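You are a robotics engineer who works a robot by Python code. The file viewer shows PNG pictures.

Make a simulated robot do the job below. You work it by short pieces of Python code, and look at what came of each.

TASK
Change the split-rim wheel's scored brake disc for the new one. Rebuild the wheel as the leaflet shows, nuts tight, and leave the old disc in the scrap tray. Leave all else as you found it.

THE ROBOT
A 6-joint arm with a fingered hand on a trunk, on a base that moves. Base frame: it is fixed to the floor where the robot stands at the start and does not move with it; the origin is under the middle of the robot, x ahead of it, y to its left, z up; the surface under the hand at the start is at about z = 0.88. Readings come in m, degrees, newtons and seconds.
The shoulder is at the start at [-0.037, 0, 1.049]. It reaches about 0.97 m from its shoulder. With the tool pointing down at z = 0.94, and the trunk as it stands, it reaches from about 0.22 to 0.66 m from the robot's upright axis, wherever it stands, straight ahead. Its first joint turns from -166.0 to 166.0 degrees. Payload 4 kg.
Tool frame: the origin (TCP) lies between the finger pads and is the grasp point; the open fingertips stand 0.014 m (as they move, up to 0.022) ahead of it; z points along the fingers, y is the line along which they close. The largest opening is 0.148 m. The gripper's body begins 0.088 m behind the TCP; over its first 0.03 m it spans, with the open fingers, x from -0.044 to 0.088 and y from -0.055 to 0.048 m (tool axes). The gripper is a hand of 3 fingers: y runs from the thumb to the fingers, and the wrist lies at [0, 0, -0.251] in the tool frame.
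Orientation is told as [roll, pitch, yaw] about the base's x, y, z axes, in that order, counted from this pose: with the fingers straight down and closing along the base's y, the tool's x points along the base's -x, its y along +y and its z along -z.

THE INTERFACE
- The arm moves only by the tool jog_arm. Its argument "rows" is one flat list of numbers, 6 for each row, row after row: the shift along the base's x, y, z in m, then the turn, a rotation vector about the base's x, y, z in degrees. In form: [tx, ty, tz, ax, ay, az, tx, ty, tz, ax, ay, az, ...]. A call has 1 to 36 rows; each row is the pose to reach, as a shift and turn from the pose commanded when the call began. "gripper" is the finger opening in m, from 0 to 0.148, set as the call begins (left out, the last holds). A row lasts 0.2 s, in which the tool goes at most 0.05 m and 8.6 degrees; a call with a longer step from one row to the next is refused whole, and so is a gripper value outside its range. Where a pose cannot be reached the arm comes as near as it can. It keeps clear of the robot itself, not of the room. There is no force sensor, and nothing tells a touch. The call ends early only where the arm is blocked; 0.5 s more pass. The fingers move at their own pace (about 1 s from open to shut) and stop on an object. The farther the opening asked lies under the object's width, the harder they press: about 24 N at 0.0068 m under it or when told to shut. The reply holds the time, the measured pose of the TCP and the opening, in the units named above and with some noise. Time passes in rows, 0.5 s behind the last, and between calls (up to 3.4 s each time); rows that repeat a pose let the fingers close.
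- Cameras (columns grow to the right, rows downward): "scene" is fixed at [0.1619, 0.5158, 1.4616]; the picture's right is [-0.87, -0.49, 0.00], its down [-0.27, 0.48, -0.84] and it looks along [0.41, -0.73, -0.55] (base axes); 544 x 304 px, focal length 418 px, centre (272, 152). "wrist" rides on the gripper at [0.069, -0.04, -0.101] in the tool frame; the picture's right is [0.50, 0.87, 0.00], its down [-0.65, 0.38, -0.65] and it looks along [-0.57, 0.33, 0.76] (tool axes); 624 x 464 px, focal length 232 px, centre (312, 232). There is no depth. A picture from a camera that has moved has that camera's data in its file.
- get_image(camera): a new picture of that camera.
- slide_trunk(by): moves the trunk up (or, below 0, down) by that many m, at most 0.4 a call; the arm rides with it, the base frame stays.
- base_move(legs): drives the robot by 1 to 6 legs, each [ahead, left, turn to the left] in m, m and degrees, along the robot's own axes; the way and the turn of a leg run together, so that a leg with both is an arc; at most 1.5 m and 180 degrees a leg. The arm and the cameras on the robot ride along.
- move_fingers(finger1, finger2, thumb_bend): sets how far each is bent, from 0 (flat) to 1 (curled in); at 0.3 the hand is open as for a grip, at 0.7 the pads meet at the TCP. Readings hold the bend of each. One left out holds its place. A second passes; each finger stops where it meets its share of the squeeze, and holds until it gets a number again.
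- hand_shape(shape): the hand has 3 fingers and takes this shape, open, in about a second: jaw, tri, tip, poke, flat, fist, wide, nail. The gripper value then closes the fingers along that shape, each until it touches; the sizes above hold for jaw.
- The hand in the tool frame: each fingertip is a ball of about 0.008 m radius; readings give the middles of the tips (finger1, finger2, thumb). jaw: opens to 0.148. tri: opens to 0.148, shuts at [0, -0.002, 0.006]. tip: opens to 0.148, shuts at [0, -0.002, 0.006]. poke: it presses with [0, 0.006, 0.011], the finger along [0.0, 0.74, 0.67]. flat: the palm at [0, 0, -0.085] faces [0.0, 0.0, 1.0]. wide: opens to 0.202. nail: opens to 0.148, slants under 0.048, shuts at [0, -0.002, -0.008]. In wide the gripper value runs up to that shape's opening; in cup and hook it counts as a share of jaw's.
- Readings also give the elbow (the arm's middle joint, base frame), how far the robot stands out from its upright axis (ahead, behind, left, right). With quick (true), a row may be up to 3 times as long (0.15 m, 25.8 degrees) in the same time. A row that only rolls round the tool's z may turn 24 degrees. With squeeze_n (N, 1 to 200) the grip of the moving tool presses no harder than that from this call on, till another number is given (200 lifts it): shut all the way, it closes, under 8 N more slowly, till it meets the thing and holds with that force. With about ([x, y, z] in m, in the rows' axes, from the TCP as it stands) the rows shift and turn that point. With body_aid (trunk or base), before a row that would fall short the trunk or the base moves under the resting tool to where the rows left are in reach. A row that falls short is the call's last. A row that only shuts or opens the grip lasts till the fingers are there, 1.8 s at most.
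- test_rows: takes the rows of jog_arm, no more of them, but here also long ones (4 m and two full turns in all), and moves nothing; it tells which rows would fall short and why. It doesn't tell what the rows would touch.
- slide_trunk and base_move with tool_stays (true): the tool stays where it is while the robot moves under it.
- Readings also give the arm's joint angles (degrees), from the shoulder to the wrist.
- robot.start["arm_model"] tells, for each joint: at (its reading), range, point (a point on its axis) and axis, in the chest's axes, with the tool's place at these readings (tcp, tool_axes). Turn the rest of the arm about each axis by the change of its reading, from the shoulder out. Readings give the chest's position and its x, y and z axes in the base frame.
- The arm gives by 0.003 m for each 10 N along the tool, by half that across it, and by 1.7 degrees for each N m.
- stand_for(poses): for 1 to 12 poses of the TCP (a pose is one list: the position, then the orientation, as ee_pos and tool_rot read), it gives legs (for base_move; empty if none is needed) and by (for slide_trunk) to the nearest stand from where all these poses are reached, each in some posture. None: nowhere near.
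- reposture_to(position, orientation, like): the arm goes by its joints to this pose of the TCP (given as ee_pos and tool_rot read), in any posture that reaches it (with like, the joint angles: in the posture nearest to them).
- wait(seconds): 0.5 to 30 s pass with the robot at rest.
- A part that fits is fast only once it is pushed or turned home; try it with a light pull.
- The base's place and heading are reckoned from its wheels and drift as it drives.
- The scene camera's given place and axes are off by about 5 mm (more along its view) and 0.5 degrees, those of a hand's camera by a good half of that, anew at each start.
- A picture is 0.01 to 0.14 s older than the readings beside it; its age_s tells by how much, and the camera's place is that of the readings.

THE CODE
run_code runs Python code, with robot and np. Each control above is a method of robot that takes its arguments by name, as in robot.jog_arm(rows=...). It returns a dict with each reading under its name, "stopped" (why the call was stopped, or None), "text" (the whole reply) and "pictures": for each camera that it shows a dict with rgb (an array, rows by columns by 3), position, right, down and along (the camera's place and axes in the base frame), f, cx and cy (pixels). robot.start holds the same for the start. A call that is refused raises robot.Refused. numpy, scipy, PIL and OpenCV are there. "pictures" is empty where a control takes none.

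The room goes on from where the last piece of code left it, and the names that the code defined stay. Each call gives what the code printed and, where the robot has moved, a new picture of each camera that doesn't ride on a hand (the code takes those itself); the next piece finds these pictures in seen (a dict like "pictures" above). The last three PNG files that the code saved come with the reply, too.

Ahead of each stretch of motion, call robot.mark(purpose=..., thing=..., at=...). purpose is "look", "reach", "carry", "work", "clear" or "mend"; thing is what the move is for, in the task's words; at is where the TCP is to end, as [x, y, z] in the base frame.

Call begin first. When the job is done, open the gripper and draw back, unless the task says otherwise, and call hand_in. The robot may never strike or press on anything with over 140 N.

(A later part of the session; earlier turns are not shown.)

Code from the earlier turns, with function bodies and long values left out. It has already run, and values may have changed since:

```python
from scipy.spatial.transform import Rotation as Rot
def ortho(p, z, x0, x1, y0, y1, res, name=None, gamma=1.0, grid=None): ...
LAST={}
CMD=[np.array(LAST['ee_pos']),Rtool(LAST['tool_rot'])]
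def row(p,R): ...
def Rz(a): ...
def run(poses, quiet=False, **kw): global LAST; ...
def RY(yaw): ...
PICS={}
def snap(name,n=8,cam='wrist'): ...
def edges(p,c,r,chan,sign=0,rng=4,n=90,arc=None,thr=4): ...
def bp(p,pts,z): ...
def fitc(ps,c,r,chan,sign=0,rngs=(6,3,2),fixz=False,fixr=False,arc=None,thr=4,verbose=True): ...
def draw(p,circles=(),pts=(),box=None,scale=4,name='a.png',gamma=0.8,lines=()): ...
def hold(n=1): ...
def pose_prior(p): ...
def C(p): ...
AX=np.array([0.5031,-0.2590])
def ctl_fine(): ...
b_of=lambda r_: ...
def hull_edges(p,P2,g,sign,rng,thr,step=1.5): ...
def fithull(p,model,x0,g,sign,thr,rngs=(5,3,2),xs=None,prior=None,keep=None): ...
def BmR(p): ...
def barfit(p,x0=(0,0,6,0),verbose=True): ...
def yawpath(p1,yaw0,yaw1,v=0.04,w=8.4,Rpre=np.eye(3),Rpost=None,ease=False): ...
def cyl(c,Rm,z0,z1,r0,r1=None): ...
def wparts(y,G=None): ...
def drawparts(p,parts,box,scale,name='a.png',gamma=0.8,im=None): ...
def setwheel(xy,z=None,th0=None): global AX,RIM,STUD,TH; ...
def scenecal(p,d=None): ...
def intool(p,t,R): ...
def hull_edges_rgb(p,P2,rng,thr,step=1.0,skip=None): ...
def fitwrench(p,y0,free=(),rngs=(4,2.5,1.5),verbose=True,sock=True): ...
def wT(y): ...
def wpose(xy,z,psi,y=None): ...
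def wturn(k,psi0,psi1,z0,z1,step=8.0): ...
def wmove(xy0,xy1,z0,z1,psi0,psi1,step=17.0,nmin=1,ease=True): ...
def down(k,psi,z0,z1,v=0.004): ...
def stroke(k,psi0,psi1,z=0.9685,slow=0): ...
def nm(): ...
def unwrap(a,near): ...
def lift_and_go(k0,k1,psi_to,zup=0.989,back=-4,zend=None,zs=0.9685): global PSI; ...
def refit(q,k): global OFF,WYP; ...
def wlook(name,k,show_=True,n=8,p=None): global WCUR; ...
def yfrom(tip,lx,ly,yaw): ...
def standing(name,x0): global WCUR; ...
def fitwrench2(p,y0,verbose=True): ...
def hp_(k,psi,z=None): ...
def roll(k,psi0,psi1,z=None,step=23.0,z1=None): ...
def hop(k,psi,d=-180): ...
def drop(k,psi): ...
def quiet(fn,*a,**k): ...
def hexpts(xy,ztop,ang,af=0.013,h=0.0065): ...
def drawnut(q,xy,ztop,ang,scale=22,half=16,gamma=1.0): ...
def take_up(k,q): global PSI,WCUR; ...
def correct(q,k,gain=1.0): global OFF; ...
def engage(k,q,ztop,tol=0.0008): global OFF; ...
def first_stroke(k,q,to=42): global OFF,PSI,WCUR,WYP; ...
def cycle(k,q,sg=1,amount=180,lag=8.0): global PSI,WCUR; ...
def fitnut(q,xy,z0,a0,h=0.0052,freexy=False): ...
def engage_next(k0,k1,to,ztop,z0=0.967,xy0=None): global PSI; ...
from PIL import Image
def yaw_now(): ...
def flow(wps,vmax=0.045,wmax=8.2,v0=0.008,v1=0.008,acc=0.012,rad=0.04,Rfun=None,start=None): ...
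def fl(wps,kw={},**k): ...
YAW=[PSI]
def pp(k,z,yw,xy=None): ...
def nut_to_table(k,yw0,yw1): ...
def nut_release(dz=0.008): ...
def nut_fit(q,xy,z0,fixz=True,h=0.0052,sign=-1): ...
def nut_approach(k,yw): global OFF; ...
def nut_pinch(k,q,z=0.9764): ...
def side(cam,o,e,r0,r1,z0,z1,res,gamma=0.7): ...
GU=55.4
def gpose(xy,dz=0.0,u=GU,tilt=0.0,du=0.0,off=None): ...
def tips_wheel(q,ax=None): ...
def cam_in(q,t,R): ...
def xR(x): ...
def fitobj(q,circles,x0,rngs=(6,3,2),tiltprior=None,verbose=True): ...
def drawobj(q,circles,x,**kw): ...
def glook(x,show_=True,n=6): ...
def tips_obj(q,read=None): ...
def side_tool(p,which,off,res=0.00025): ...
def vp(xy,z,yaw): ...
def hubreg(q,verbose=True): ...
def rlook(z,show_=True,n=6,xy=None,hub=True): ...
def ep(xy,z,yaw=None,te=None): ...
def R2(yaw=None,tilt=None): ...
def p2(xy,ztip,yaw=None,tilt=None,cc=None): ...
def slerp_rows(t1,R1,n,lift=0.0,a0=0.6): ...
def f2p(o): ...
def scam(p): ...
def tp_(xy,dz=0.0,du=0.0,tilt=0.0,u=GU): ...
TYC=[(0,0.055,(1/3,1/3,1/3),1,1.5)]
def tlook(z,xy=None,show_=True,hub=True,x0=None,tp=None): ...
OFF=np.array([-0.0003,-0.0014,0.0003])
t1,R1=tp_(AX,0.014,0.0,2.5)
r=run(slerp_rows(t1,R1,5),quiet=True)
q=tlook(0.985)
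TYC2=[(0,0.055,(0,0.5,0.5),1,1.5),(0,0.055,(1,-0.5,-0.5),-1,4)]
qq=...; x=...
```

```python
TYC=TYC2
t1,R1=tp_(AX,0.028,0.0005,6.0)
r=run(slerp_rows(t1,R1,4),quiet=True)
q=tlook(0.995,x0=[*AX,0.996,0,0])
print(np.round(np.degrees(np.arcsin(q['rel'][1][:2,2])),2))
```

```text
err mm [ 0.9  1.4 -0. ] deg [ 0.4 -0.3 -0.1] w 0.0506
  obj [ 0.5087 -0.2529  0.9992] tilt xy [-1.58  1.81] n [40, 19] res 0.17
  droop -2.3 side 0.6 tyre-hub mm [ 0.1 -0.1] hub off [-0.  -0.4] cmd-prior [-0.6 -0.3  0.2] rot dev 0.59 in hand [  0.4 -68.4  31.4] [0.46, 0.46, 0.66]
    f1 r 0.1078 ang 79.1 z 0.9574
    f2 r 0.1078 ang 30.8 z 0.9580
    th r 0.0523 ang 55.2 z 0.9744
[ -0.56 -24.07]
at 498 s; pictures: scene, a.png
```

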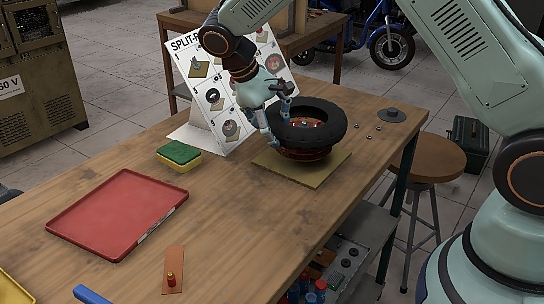

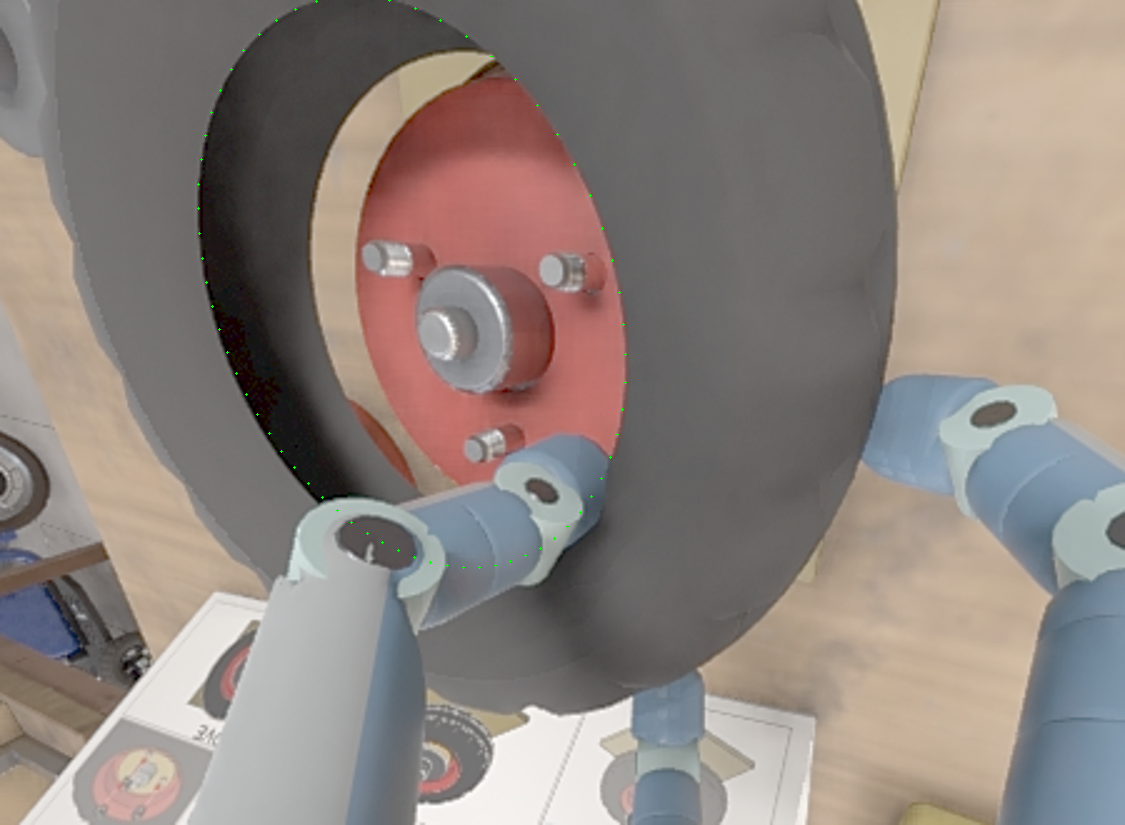

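```python
TY_REL=np.array([0.0005,-0.0685,0.030])
TYXY=np.array([0.48,-0.005])
_,RTY=tp_(AX,0,0,5.0)
def ty_pos(xy,z,R=None): return np.r_[xy,z]-(RTY if R is None else R)@TY_REL+OFF
Rc=CMD[1].copy(); rv=Rot.from_matrix(RTY@Rc.T).as_rotvec()
Rf=lambda o:(o[:3],Rot.from_rotvec(rv*o[3]).as_matrix()@Rc)
p0=CMD[0].copy()
wps=[(p0+[0,0,0.05],0.3,0.02),(ty_pos(AX+[-0.02,0.19],1.045),1,0.04),(ty_pos(TYXY,1.02),1,0.04),(ty_pos(TYXY,0.93),1,0.03),(ty_pos(TYXY,0.9165),1,0.005)]
ps=flow(wps,vmax=0.04,acc=0.008,v0=0.005,v1=0.003,rad=0.03,Rfun=Rf,start=np.r_[p0,0])
print(len(ps))
for p,R in ps: print(np.round(p+R@TY_REL-OFF,3),end=' ')
rows=[float(v) for p,R in ps[:36] for v in row(p,R)]
print(robot.test_rows(rows=rows)['text'][:300])
```

```text
17
[ 0.509 -0.251  1.01 ] [ 0.509 -0.251  1.026] [ 0.508 -0.246  1.045] [ 0.506 -0.224  1.05 ] [ 0.502 -0.193  1.049] [ 0.498 -0.154  1.048] [ 0.494 -0.115  1.047] [ 0.49  -0.076  1.045] [ 0.485 -0.038  1.035] [ 0.481 -0.011  1.016] [ 0.48  -0.005  0.987] [ 0.48  -0.005  0.961] [ 0.48  -0.005  0.942] [ 0.48  -0.005  0.931] [ 0.48  -0.005  0.926] [ 0.48  -0.005  0.921] [ 0.48  -0.005  0.916] every row is in reach
fingertips at the last pose, as now bent (base frame): [[0.499, 0.099, 0.896], [0.571, 0.049, 0.896], [0.509, 0.036, 0.915]]
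at 498 s; pictures: scene
```

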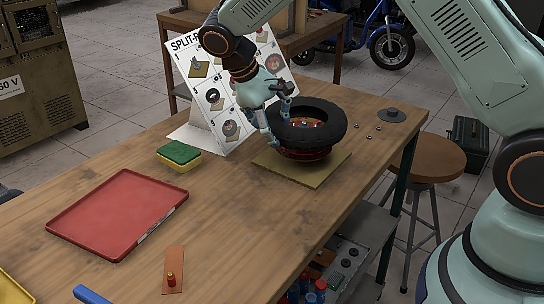

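```python
robot.mark(purpose='carry',thing='tyre',at=[float(v) for v in ps[-1][0]])
r=run(ps,quiet=True)
q=tlook(0.916,xy=TYXY,hub=False)
print(np.round(np.degrees(np.arcsin(q['rel'][1][:2,2])),2))
```

```text
err mm [-0.1  2.   3.4] deg [-0.2  0.3  0.2] w 0.0506
  obj [ 0.4809 -0.004   0.9211] tilt xy [0.03 0.15] n [44, 19] res 0.12
  droop -0.1 side 0.1 tyre-hub mm [-27.7 248.4] hub off [0. 0.] cmd-prior [-0.4 -1.2 -2.8] rot dev -0.26 in hand [  0.7 -67.7  28.4] [0.47, 0.47, 0.66]
    f1 r 0.1051 ang 79.3 z 0.9511
    f2 r 0.1053 ang 30.9 z 0.9509
    th r 0.0504 ang 55.1 z 0.9700
[ -0.11 -26.19]
at 502 s; pictures: scene, a.png
```

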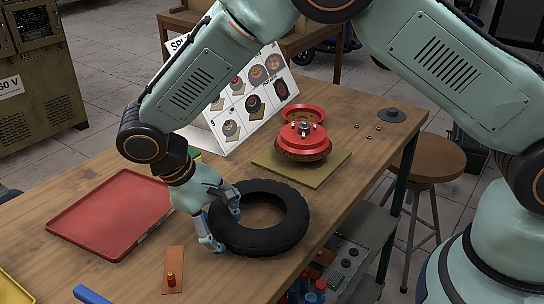

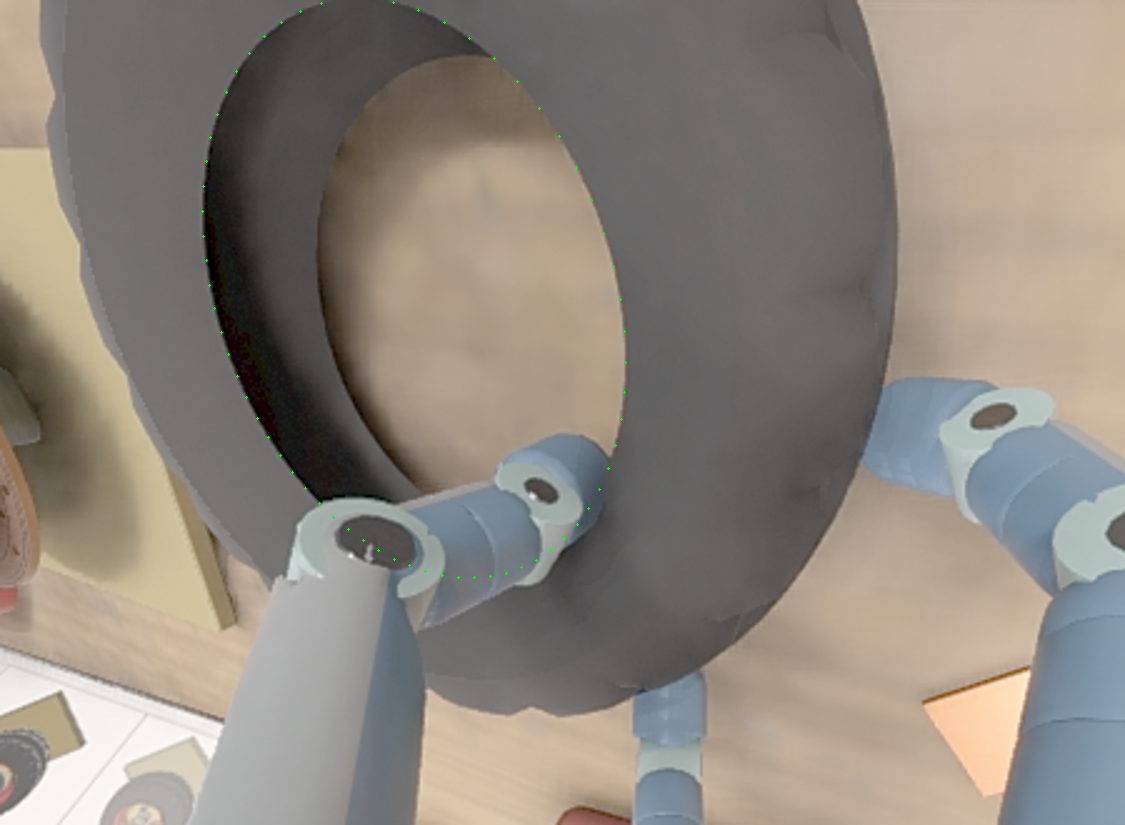

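```python
TYQ=q; TY_CMD=(CMD[0].copy(),CMD[1].copy())
ps_=snap('s_ty',8,'scene'); sc=scam(ps_)
Image.fromarray((255*(ps_['rgb']/255.)**0.7).astype(np.uint8)).crop((240,90,380,200)).resize((1260,990),Image.BICUBIC).save('b.png')
```

```text
at 502 s; pictures: b.png
```

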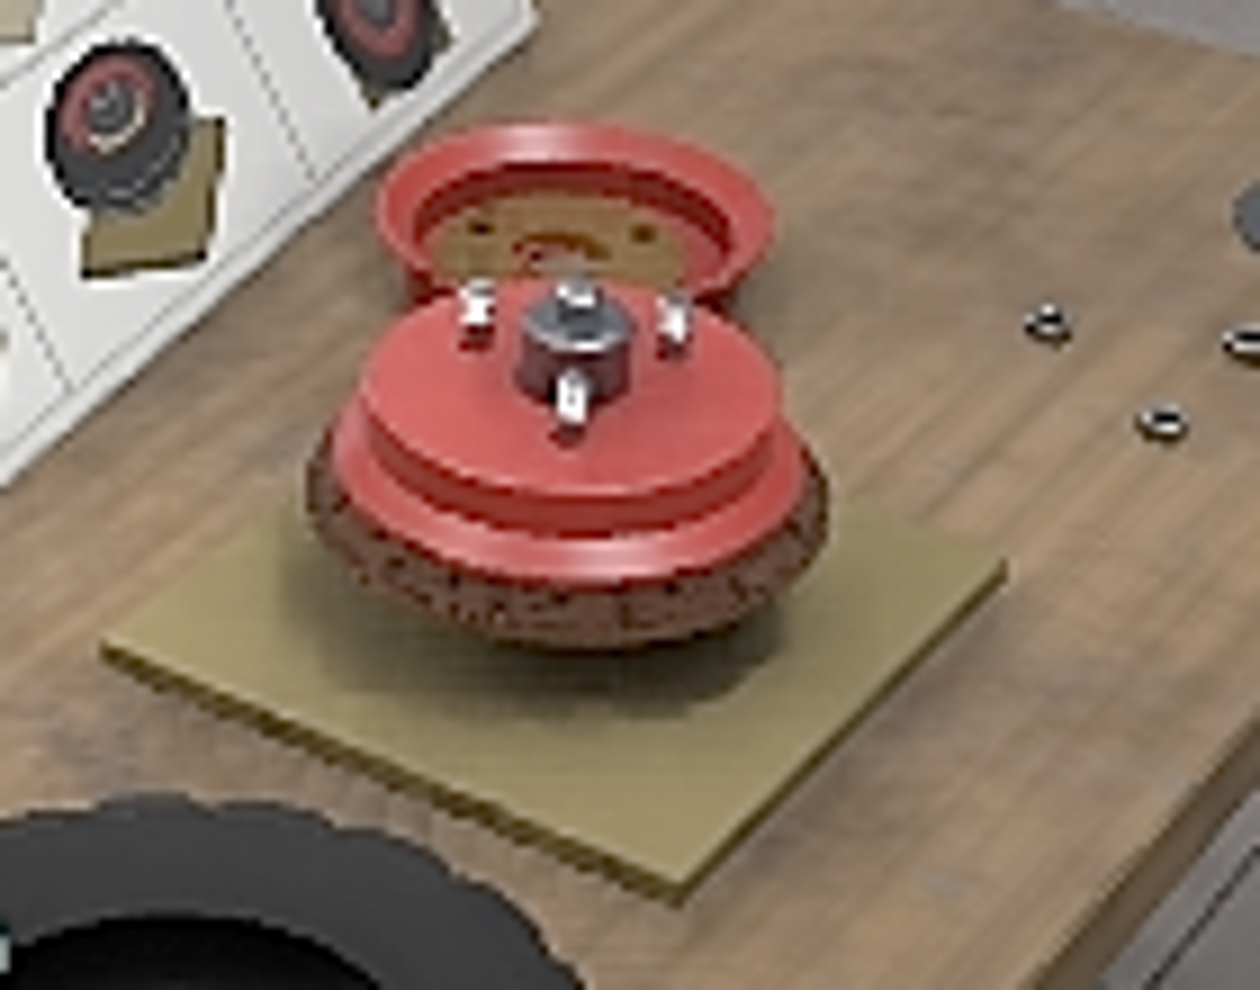

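```python
draw(sc,circles=[np.r_[AX,0.961,0.053],np.r_[AX,0.948,0.053],np.r_[AX,0.9386,0.0624],np.r_[AX,0.925,0.07],np.r_[AX,0.977,0.015]],box=(260,105,350,180),scale=12,name='a.png',gamma=0.7)
ortho(sc,0.88,0.33,0.90,-0.72,0.40,0.001,'b.png',0.8,0.05)
old=scam(PICS[list(PICS.keys())[-5]]) 
print([k for k in PICS if PICS[k]['rgb'].shape[1]==544][-6:])
```

```text
['w177', 'w182', 'w220', 'w231', 'w235', 's_ty']
at 502 s; pictures: a.png, b.png
```

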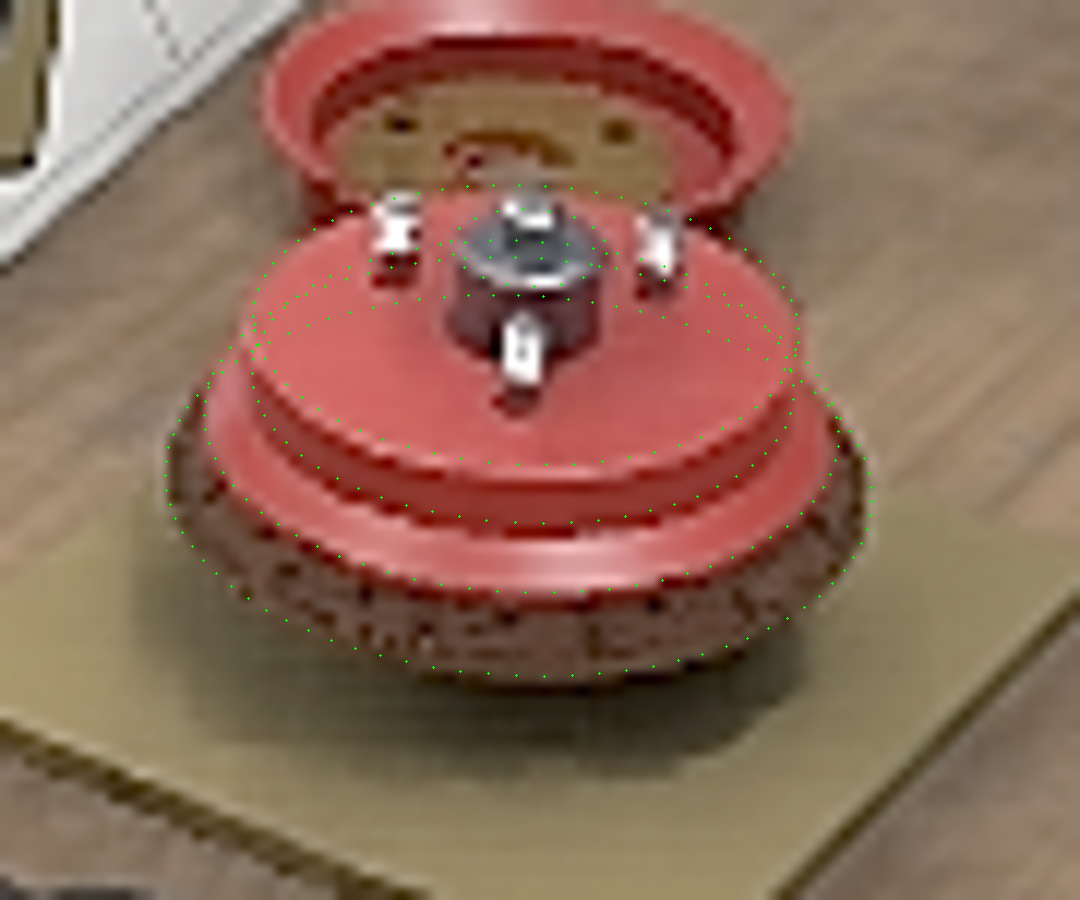

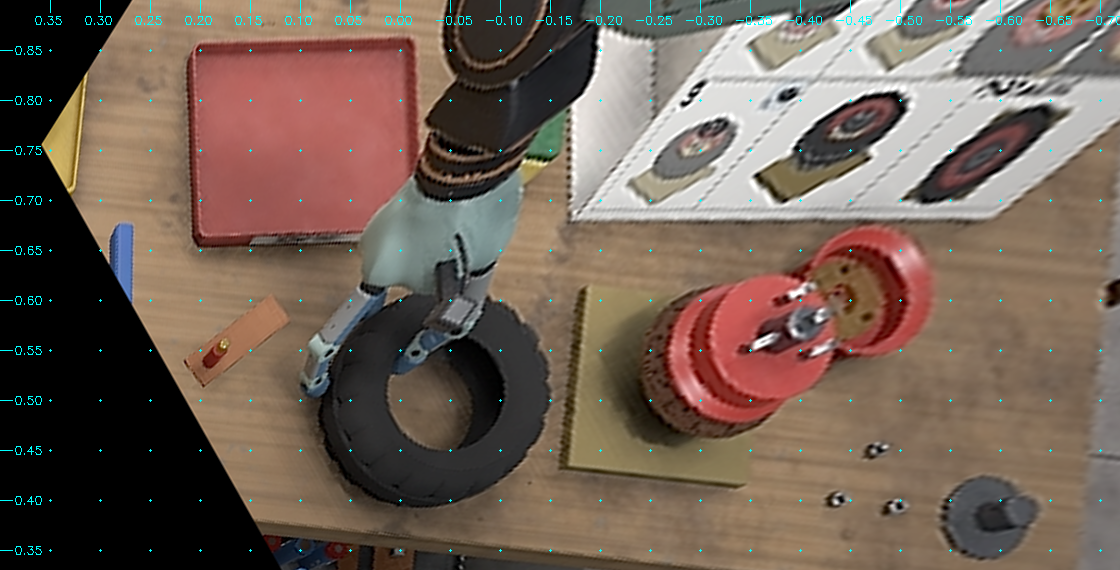

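```python
def path(wps,R1,**k):
    """flow with the orientation blending from the present one to R1; wps: (pos,share[,v])"""
    Rc=CMD[1].copy(); rv=Rot.from_matrix(R1@Rc.T).as_rotvec(); ang=np.degrees(np.linalg.norm(rv))
    Rf=lambda o:(o[:3],Rot.from_rotvec(rv*(o[3]/ang if ang>1e-6 else 0)).as_matrix()@Rc)
    return flow([(w[0],w[1]*ang,*w[2:]) for w in wps],Rfun=Rf,start=np.r_[CMD[0],0],**k)
def tiptrack(ps,tips):
    for p,R in ps: print(np.round(p,3),[np.round(p+R@np.array(t),3).tolist() for t in tips])
YI=-60.0
p0=CMD[0].copy()
pre=[(p0+[0,0,0.003],CMD[1]),(p0+[0,0,0.006],CMD[1])]
CMD[0]=p0+[0,0,0.006]
goal=np.r_[AX,0.9625]+OFF
ps=pre+path([(p0+[0,0,0.085],0.1,0.03),(np.r_[AX+[0.005,0.10],1.035],0.9),(np.r_[AX,1.025]+OFF,1),(np.r_[AX,0.98]+OFF,1,0.025),(goal,1,0.01)],RY(YI),v0=0.008,v1=0.004)
CMD[0]=p0
rho=0.0755
tiptrack(ps,[[rho*0.866,rho*0.5,0.006],[-rho*0.866,rho*0.5,0.006],[0,-rho,0.006]])
```

```text
[0.523 0.055 0.917] [[0.486, 0.118, 0.895], [0.594, 0.043, 0.895], [0.483, -0.003, 0.944]]
[0.523 0.055 0.92 ] [[0.486, 0.118, 0.898], [0.594, 0.043, 0.898], [0.483, -0.003, 0.947]]
[0.523 0.055 0.933] [[0.487, 0.118, 0.911], [0.594, 0.043, 0.911], [0.482, -0.003, 0.96]]
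[0.523 0.055 0.957] [[0.488, 0.119, 0.935], [0.594, 0.042, 0.936], [0.481, -0.003, 0.983]]
[0.522 0.05  0.985] [[0.49, 0.115, 0.964], [0.594, 0.036, 0.965], [0.479, -0.007, 1.01]]
[0.521 0.026 1.004] [[0.493, 0.093, 0.984], [0.593, 0.009, 0.986], [0.474, -0.03, 1.024]]
[ 0.52  -0.015  1.011] [[0.497, 0.055, 0.993], [0.591, -0.036, 0.996], [0.468, -0.068, 1.027]]
[ 0.518 -0.057  1.018] [[0.501, 0.015, 1.003], [0.588, -0.083, 1.006], [0.462, -0.107, 1.028]]
[ 0.516 -0.1    1.026] [[0.505, -0.026, 1.013], [0.585, -0.129, 1.016], [0.456, -0.146, 1.03]]
[ 0.514 -0.142  1.032] [[0.509, -0.067, 1.022], [0.581, -0.176, 1.024], [0.451, -0.185, 1.031]]
[ 0.512 -0.185  1.032] [[0.509, -0.11, 1.024], [0.578, -0.221, 1.025], [0.448, -0.225, 1.028]]
[ 0.51  -0.224  1.028] [[0.509, -0.149, 1.021], [0.576, -0.261, 1.022], [0.445, -0.263, 1.023]]
[ 0.508 -0.25   1.019] [[0.508, -0.175, 1.013], [0.574, -0.288, 1.013], [0.443, -0.288, 1.013]]
[ 0.508 -0.254  0.996] [[0.508, -0.178, 0.99], [0.574, -0.292, 0.99], [0.443, -0.292, 0.99]]
[ 0.508 -0.254  0.98 ] [[0.508, -0.178, 0.974], [0.574, -0.292, 0.974], [0.443, -0.292, 0.974]]
[ 0.508 -0.254  0.971] [[0.508, -0.178, 0.965], [0.574, -0.292, 0.965], [0.443, -0.292, 0.965]]
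[ 0.508 -0.254  0.963] [[0.508, -0.178, 0.957], [0.574, -0.292, 0.957], [0.443, -0.292, 0.957]]
at 502 s; pictures: none, as the robot has not moved
```

```python
robot.mark(purpose='clear',thing='tyre',at=[float(v) for v in ps[4][0]])
robot.mark(purpose='reach',thing='inner rim half',at=[float(v) for v in goal])
r=run(ps,quiet=True,gripper=0.135); YAW[0]=YI
print(r['bend'],np.round(np.array(r['fingertips'])*1000,1).tolist(),r['joint angles'])
p=snap(nm(),6); q=C(p); q['tcp'],q['R']=pose_prior(p)
d=hubreg(q); print('hub off',np.round(d*1000,1),'cmd-prior',np.round((CMD[0]-q['tcp'])*1000,1),'hand-hub',np.round((q['tcp'][:2]-AX-d)*1000,1))
draw(q,circles=[np.r_[AX+d,0.961,0.053],np.r_[AX+d,0.946,0.053],np.r_[AX+d,0.9386,0.0624],np.r_[AX+d,0.925,0.07],np.r_[AX+d,0.977,0.0138]],scale=2.2,name='a.png',gamma=0.7);
```

```text
err mm [ 0.1 -0.  -0.9] deg [0.  0.1 0.4] w 0.1371
[0.33, 0.34, 0.33] [[66.4, 38.1, 6.0], [-65.8, 38.6, 6.5], [0.5, -76.0, 6.1]] [24.0, 26.6, 0.0, 107.1, 3.4, 41.1, -56.4]
hub off [ 0.8 -1. ] cmd-prior [-0.2  0.3  0.9] hand-hub [-0.9 -0.8]
at 506 s; pictures: scene, a.png
```

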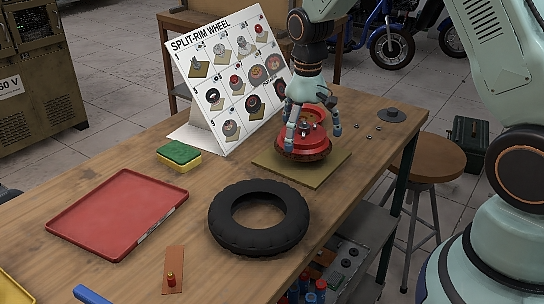

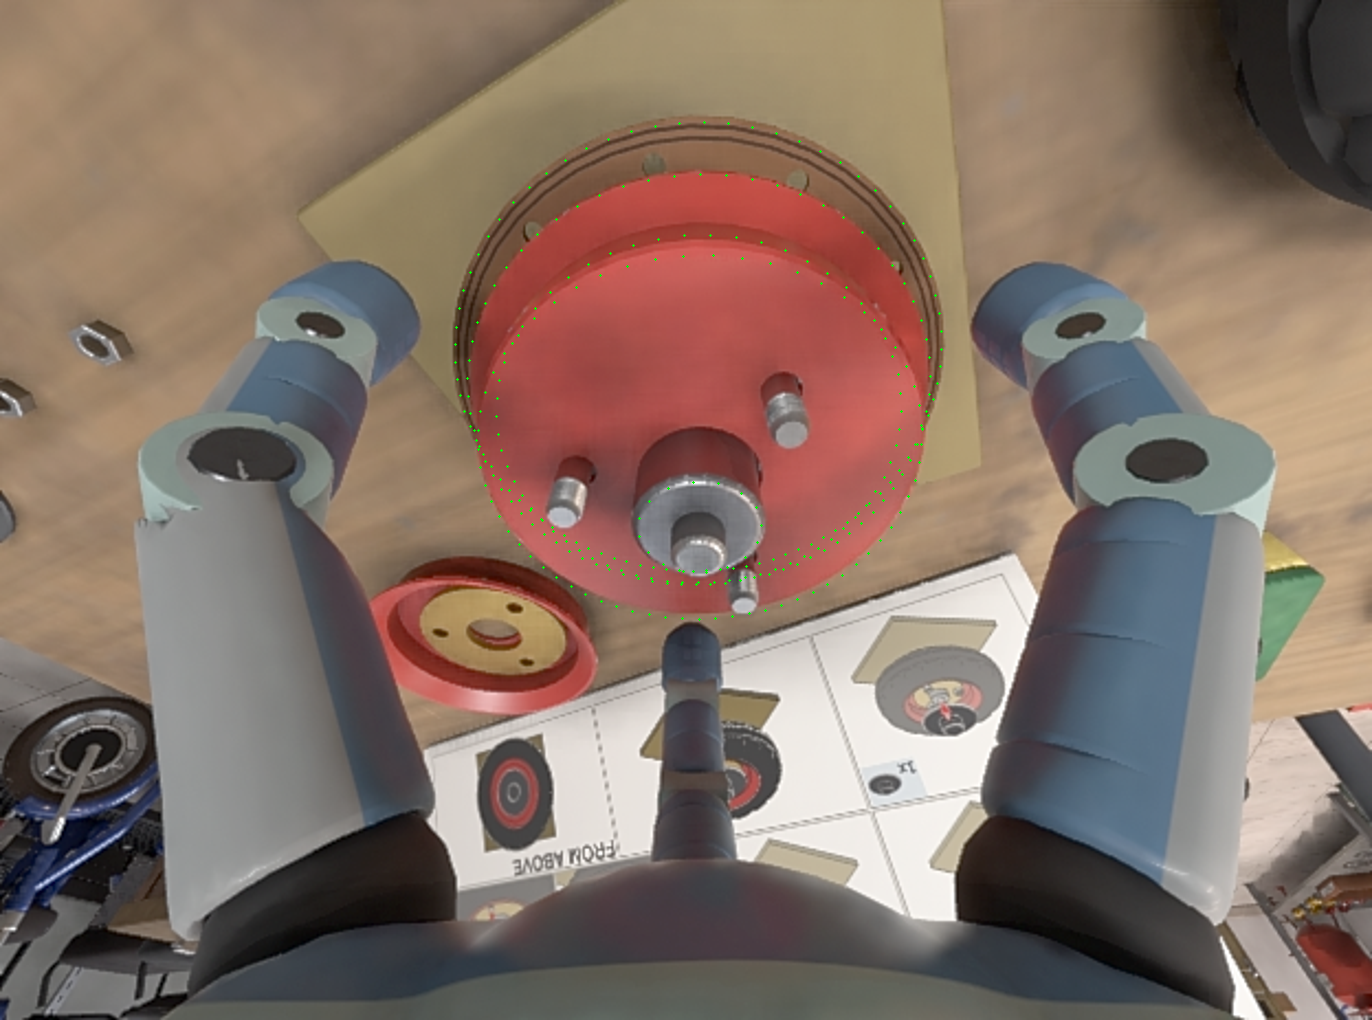

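```python
QI0=q
def radial(q,c,ang,r0,r1,z,n=200):
    pass
# rays of the near edges along the camera's meridian
cam=q['position']; u=(cam[:2]-AX-d); u/=np.linalg.norm(u); print('cam r',np.linalg.norm(cam[:2]-AX-d),'z',cam[2])
x,E=fitc([q],np.r_[AX+d,0.958],0.0535,(1,-0.5,-0.5),-1,rngs=(5,3,2),arc=(-110,50),fixr=True)
x,E=fitc([q],np.r_[AX+d,0.958],0.0535,(1,0,0),-1,rngs=(4,3,2),arc=(90,210),fixr=True,thr=1.5); 
def edge_rz(q,c,z,r,chan,sign,arc,rng=4,thr=2):
    e=edges(q,np.r_[c,z],r,chan,sign,rng,arc=arc,thr=thr,n=40); out=[]
    for zz in (z-0.004,z,z+0.004):
        X,t=bp(q,e,zz); out.append((round(zz,4),round(float(np.median(np.hypot(*(X[:,:2]-c).T))),4)))
    print(len(e),out); return e
c=AX+d
print('top near'); e1=edge_rz(q,c,0.958,0.0535,(1,0,0),-1,(110,190))
print('top far'); e2=edge_rz(q,c,0.958,0.0535,(1,-.5,-.5),-1,(0,50))
print('top far'); e2=edge_rz(q,c,0.958,0.0535,(1,-.5,-.5),-1,(-110,-80))
print('wall foot'); e3=edge_rz(q,c,0.944,0.0535,(1,0,0),1,(125,175),rng=3)
print('flange'); e4=edge_rz(q,c,0.9386,0.0624,(1,-1,0),-1,(100,200))
print('disc'); e5=edge_rz(q,c,0.925,0.07,(0,1,0),1,(100,200))
draw(q,circles=[np.r_[c,0.958,0.0535],np.r_[c,0.944,0.0535]],box=(190,40,450,300),scale=4,name='a.png',gamma=0.8);
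```

```text
cam r 0.07833044460108045 z 1.0609813939768569
circle [ 0.5085 -0.2526  0.9598  0.0535] n [85] med res px 0.15
circle [ 0.509  -0.2526  0.9551  0.0535] n [90] med res px 0.38
top near
40 [(0.954, 0.0538), (0.958, 0.0547), (0.962, 0.0554)]
top far
40 [(0.954, 0.0587), (0.958, 0.0547), (0.962, 0.0507)]
top far
40 [(0.954, 0.0576), (0.958, 0.0542), (0.962, 0.051)]
wall foot
36 [(0.94, 0.0537), (0.944, 0.0545), (0.948, 0.0552)]
flange
40 [(0.9346, 0.0625), (0.9386, 0.0628), (0.9426, 0.063)]
disc
40 [(0.921, 0.0698), (0.925, 0.0698), (0.929, 0.0699)]
at 506 s; pictures: a.png
```

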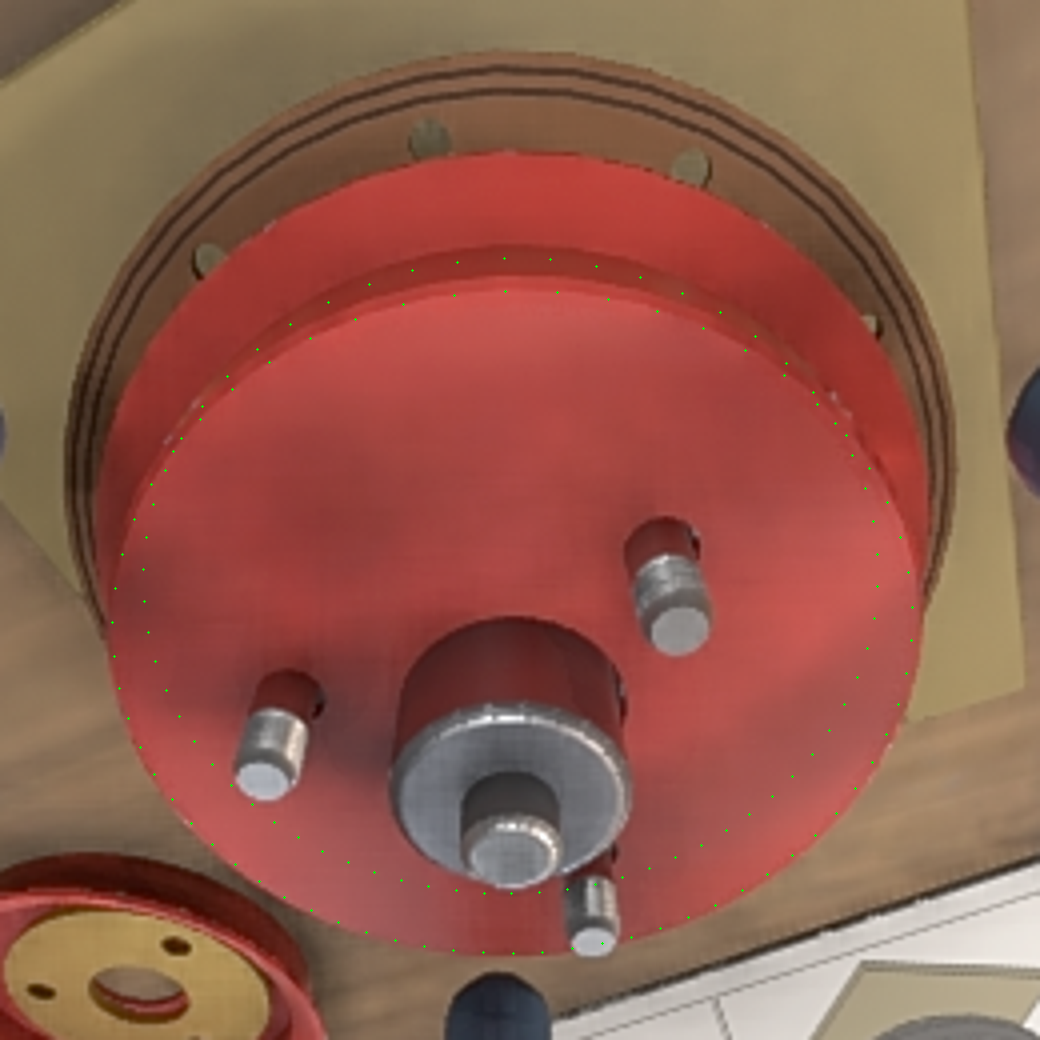

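```python
def hlook(show_=False,hub=True,n=6):
    p=snap(nm(),n); q=C(p); q['tcp'],q['R']=pose_prior(p)
    if hub:
        d=hubreg(q); q['d']=d
        print('  hub off',np.round(d*1000,1),'cmd-prior',np.round((CMD[0]-q['tcp'])*1000,1),'hand-hub',np.round((q['tcp'][:2]-AX-d)*1000,1),'hub in hand',np.round(q['R'].T@(np.r_[AX+d,0.977]-q['tcp'])*1000,1))
    return q
def tipsmm(r=None): return np.round(np.array((r or LAST)['fingertips'])*1000,1).tolist()
run([(CMD[0]+[0.0008,0.0007,-0.0035],CMD[1])],quiet=True)
r=run(hold(1),quiet=True,gripper=0.09)
print(r['bend'],tipsmm())
q=hlook(); QI1=q; IR_CMD=(CMD[0].copy(),CMD[1].copy())
IRC=[(0,0.0545,(1,-0.5,-0.5),-1,3),(-0.0205,0.0628,(1,-1,0),-1,3)]
x=fitobj(q,IRC,[*(AX+q['d']),0.958,0,0],rngs=(4,3,2),tiltprior=0.5); print('in hand',np.round(q['R'].T@(x[:3]-q['tcp'])*1000,1))
drawobj(q,IRC,x,box=(120,30,520,330),scale=3,gamma=0.8);
```

```text
err mm [-1.6  1.2  0.4] deg [0.  0.1 0.4] w 0.1371
   err mm [-1.1  1.4  0.4] deg [0.  0.1 0.4] w 0.1011
[0.43, 0.43, 0.43] [[50.5, 29.4, 6.7], [-51.2, 27.3, 5.4], [-0.1, -60.4, 5.3]]
  hub off [ 0.7 -0.1] cmd-prior [ 0.1 -1.1  0. ] hand-hub [-0.2  0.4] hub in hand [ -0.5  -0.1 -17.7]
  obj [ 0.5076 -0.2524  0.9585] tilt xy [-0.53 -0.65] n [86, 40] res 0.21
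in hand [ 0.4 -1.5  0.7]
at 508 s; pictures: scene, a.png
```

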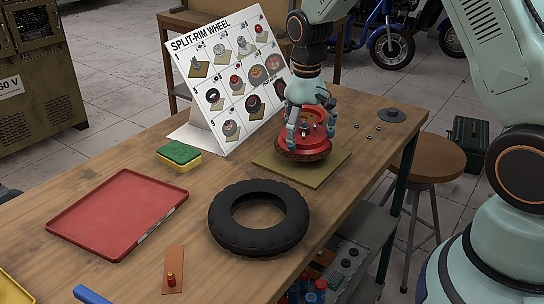

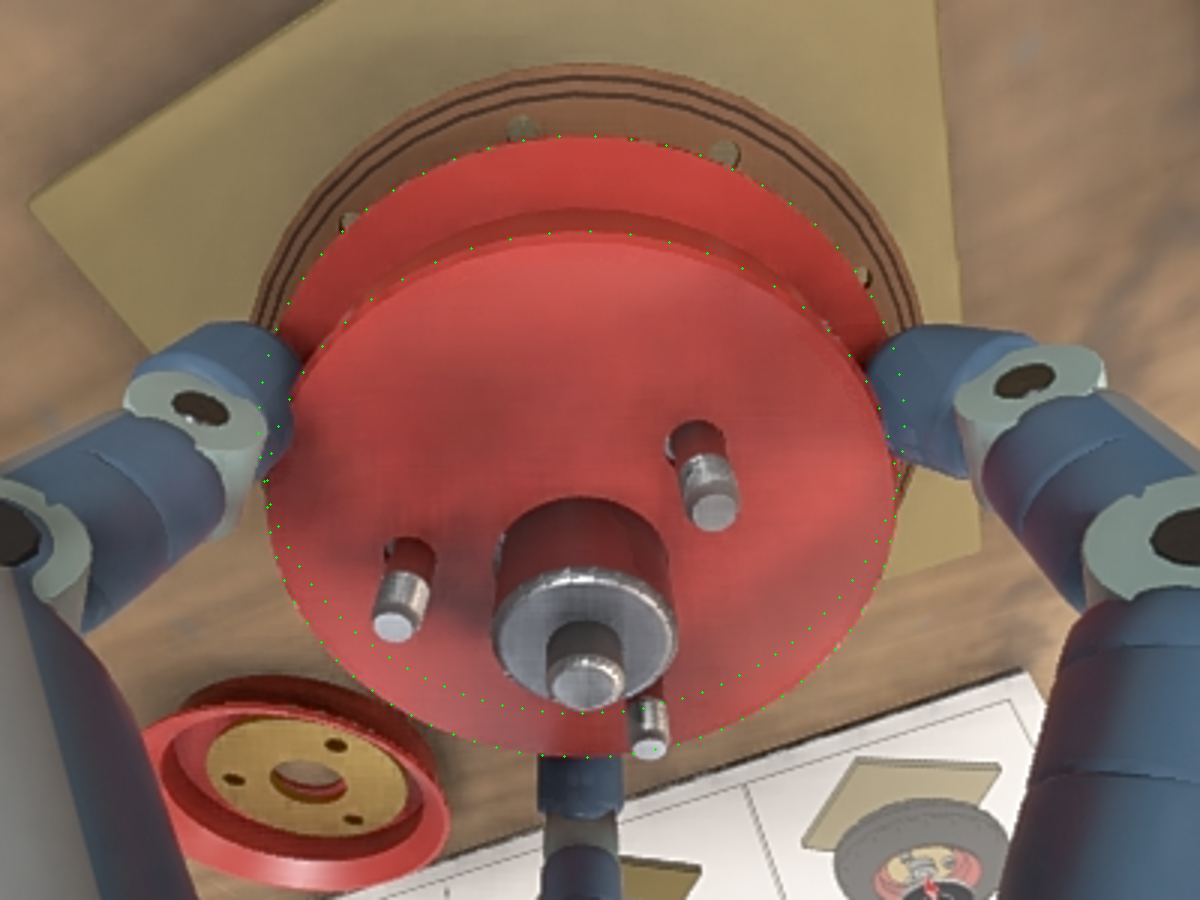

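```python
IRXY=np.array([0.52,-0.56])
p0=CMD[0].copy()
robot.mark(purpose='carry',thing='inner rim half',at=[0.52,-0.56,0.904])
ps=[(p0+[0.0012,0.0004,dz],CMD[1]) for dz in (0.004,0.012,0.022,0.032)]
r=run(ps,quiet=True)
q=hlook()
x=fitobj(q,IRC,[*(AX+q['d']),0.99,0,0],rngs=(6,4,3,2),tiltprior=0.5); print('in hand',np.round(q['R'].T@(x[:3]-q['tcp'])*1000,1))
drawobj(q,IRC,x,box=(120,30,520,330),scale=3,gamma=0.8);
ps=flow([(np.r_[CMD[0][:2],1.035],YI),(np.r_[IRXY+[0,0.12],1.03],YI),(np.r_[IRXY,0.99]+OFF,YI),(np.r_[IRXY,0.915]+OFF,YI,0.03),(np.r_[IRXY,0.9035]+OFF,YI,0.006)],v1=0.003,rad=0.03)
print(len(ps),robot.test_rows(rows=[float(v) for p,R in ps for v in row(p,R)])['text'])
```

```text
err mm [-0.4  2.2 -0.9] deg [-0.1  0.1  0.4] w 0.1007
  hub off [ 1.3 -0.5] cmd-prior [ 0.3 -1.5  1.5] hand-hub [0.2 1.7] hub in hand [-1.3 -1.  12.8]
  obj [ 0.5085 -0.2516  0.9889] tilt xy [-0.72 -0.65] n [87, 38] res 0.29
in hand [ 0.4 -1.5  0.9]
15 every row is in reach
fingertips at the last pose, as now bent (base frame): [[0.519, -0.502, 0.898], [0.569, -0.591, 0.898], [0.467, -0.591, 0.898]]
at 509 s; pictures: scene, a.png
```

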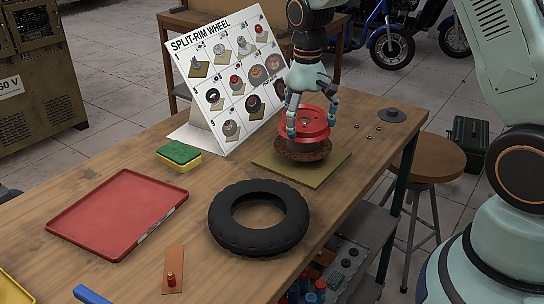

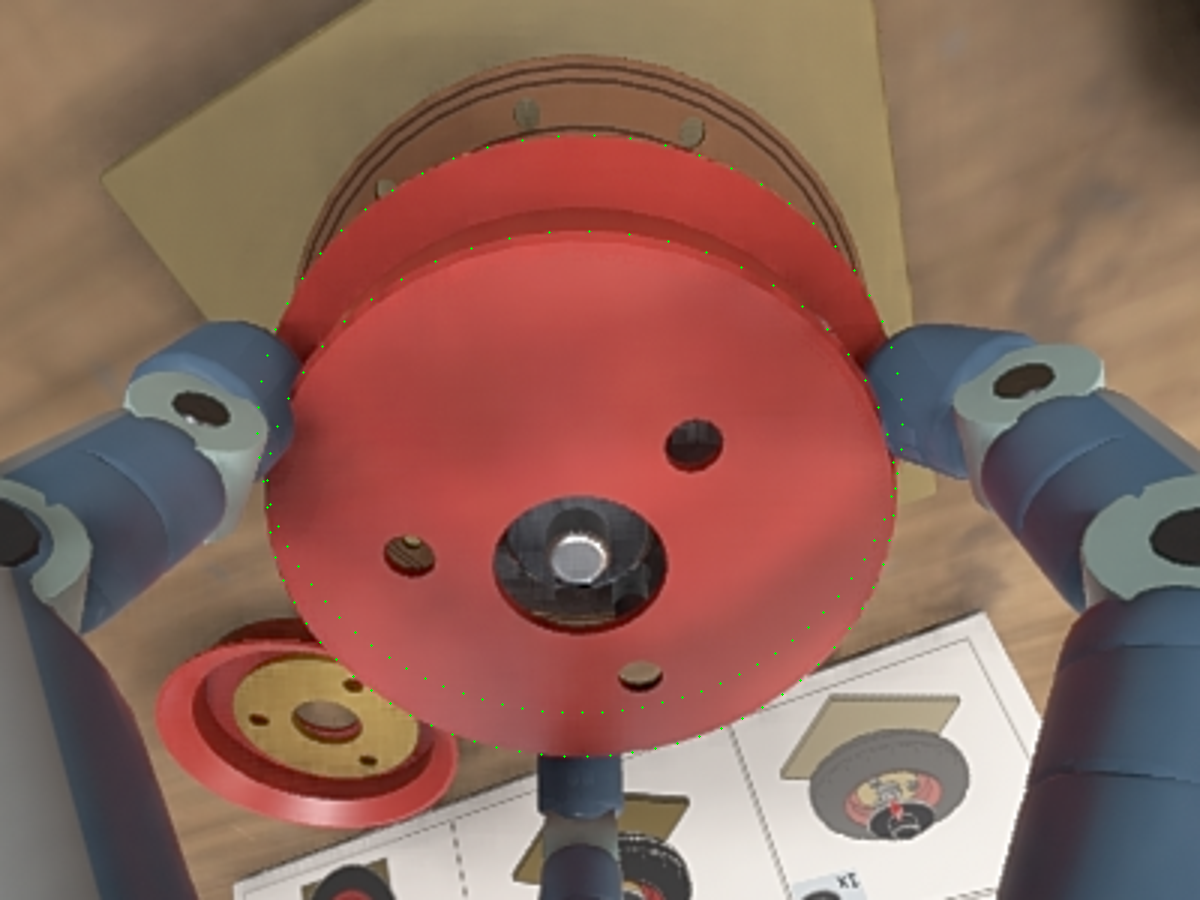

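```python
QI2=q
r=run(ps,quiet=True); print(r['joint angles'],r['ee_pos'])
q=hlook(hub=False); QI3=q
x=fitobj(q,IRC,[*IRXY,0.903,0,0],rngs=(6,4,3,2),tiltprior=0.5); print('in hand',np.round(q['R'].T@(x[:3]-q['tcp'])*1000,1),'cmd-prior',np.round((CMD[0]-q['tcp'])*1000,1))
drawobj(q,IRC,x,scale=2,gamma=0.8);
```

```text
err mm [-1.7  0.5 -0.5] deg [0.  0.1 0.4] w 0.1007
[48.0, 60.2, 0.0, 53.8, 4.7, 62.3, -80.0] [0.518, -0.5609, 0.9033]
  obj [ 0.5179 -0.5615  0.9026] tilt xy [-0.62 -0.6 ] n [89, 37] res 0.22
in hand [ 0.5 -1.2  0.8] cmd-prior [ 0.6 -0.2  0.4]
at 513 s; pictures: scene, a.png
```

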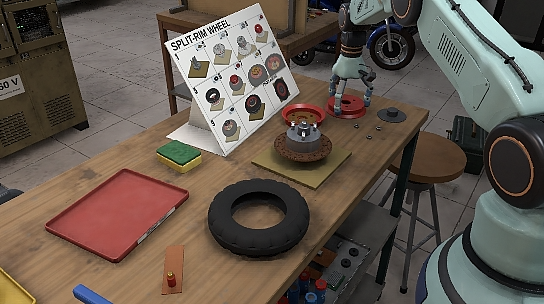

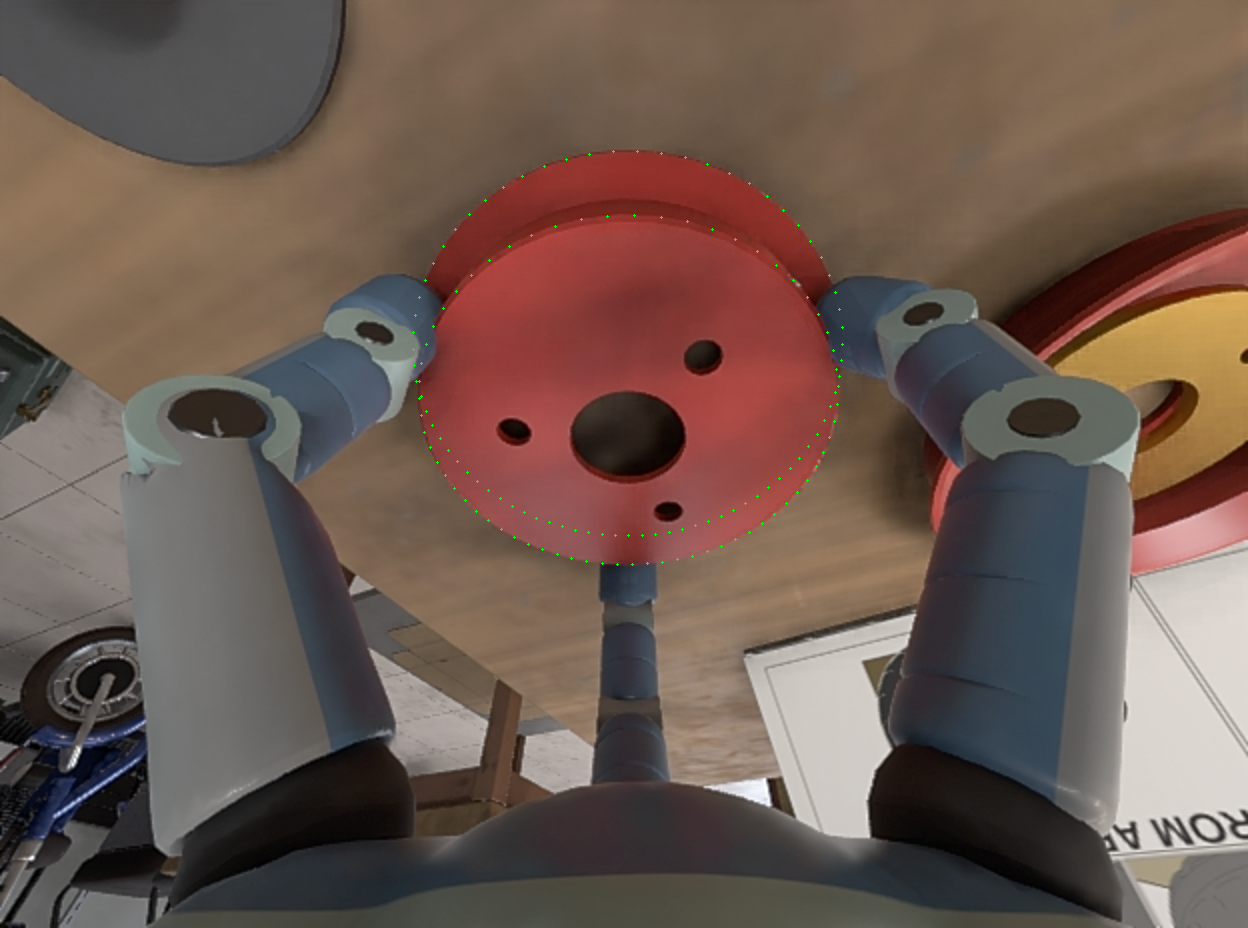

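```python
IR_TAB=(CMD[0].copy(),CMD[1].copy())
ps_=snap('s_sp',10,'scene'); sc=scam(ps_)
draw(sc,circles=[np.r_[AX,0.955,0.0375],np.r_[AX,0.925,0.0375],np.r_[AX,0.925,0.07],np.r_[AX,0.977,0.015]],box=(260,105,350,180),scale=12,name='a.png',gamma=0.7);
```

```text
at 513 s; pictures: a.png
```

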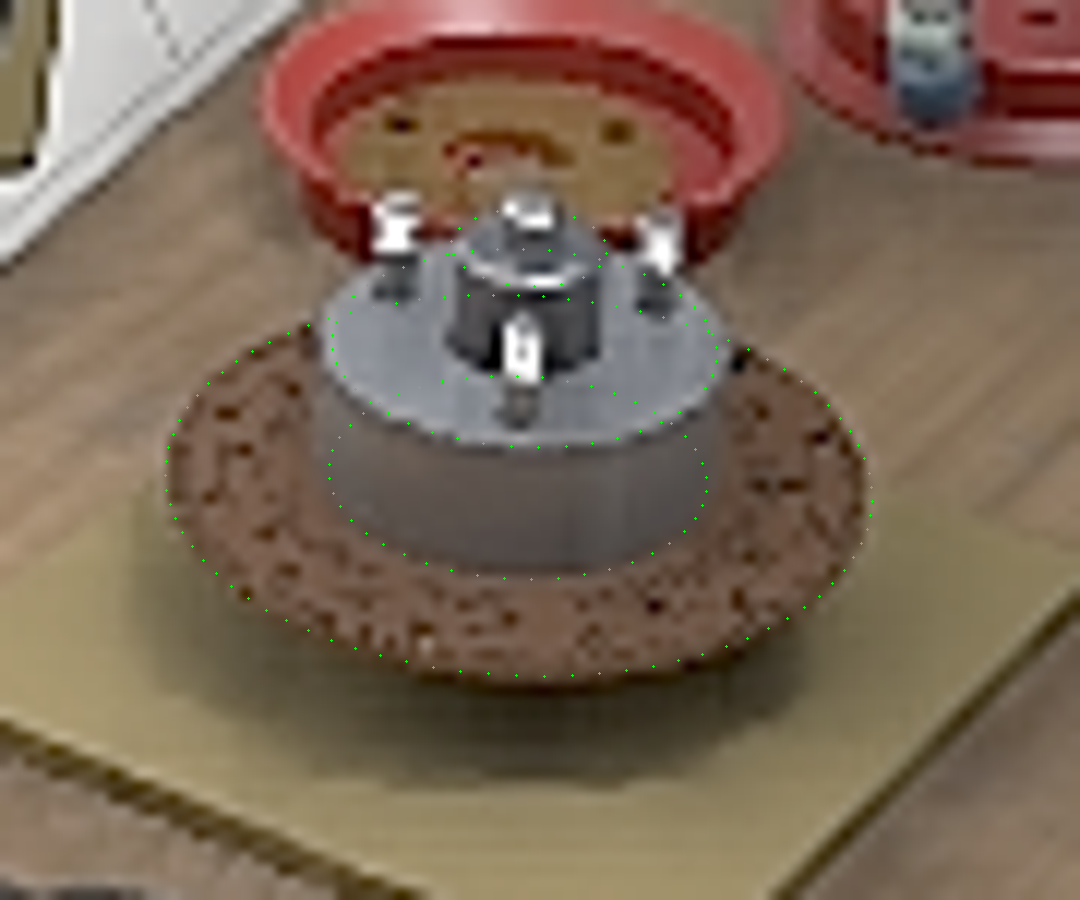

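```python
p0=CMD[0].copy()
goal=np.r_[AX,0.952]+OFF+[0.0008,0.0004,0]
robot.mark(purpose='clear',thing='inner rim half',at=[float(v) for v in p0+[0,0,0.06]])
ps=[(p0+[0,0,-0.0005],CMD[1])]+flow([(p0+[0,0,0.06],YI),(np.r_[AX+[0.004,-0.12],1.025],YI),(np.r_[goal[:2],1.022],YI),(np.r_[goal[:2],0.97],YI,0.025),(goal,YI,0.012)],v0=0.004,v1=0.005,rad=0.03)
print([np.round(p,3).tolist() for p,R in ps])
robot.mark(purpose='reach',thing='spacer',at=[float(v) for v in goal])
r=run(ps,quiet=True,gripper=0.118)
q=hlook(); QS0=q
SPC=[(0,0.040,(0.33,0.33,0.34),0,1.5)]
x=fitobj(q,SPC,[*(AX+q['d']),0.955,0,0],rngs=(6,4,3,2),tiltprior=0.3); print('in hand',np.round(q['R'].T@(x[:3]-q['tcp'])*1000,1))
drawobj(q,SPC,x,box=(120,30,520,330),scale=3,gamma=0.8);
```

```text
[[0.52, -0.561, 0.903], [0.52, -0.561, 0.914], [0.52, -0.561, 0.935], [0.519, -0.549, 0.965], [0.518, -0.509, 0.981], [0.516, -0.467, 0.995], [0.515, -0.424, 1.008], [0.513, -0.381, 1.021], [0.512, -0.337, 1.024], [0.51, -0.294, 1.023], [0.509, -0.262, 1.019], [0.509, -0.253, 0.996], [0.509, -0.253, 0.975], [0.509, -0.253, 0.962], [0.509, -0.253, 0.952]]
   err mm [-0.1  0.6 -3. ] deg [0.  0.1 0.4] w 0.1185
  hub off [ 1.  -0.6] cmd-prior [-1.  -0.6  3.2] hand-hub [0.5 0.1] hub in hand [  0.2  -0.5 -27.9]
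  obj [ 0.5086 -0.2524  0.9564] tilt xy [ 0.03 -0.03] n [90] res 0.12
in hand [ 1.1 -1.  -7.3]
at 517 s; pictures: scene, a.png
```

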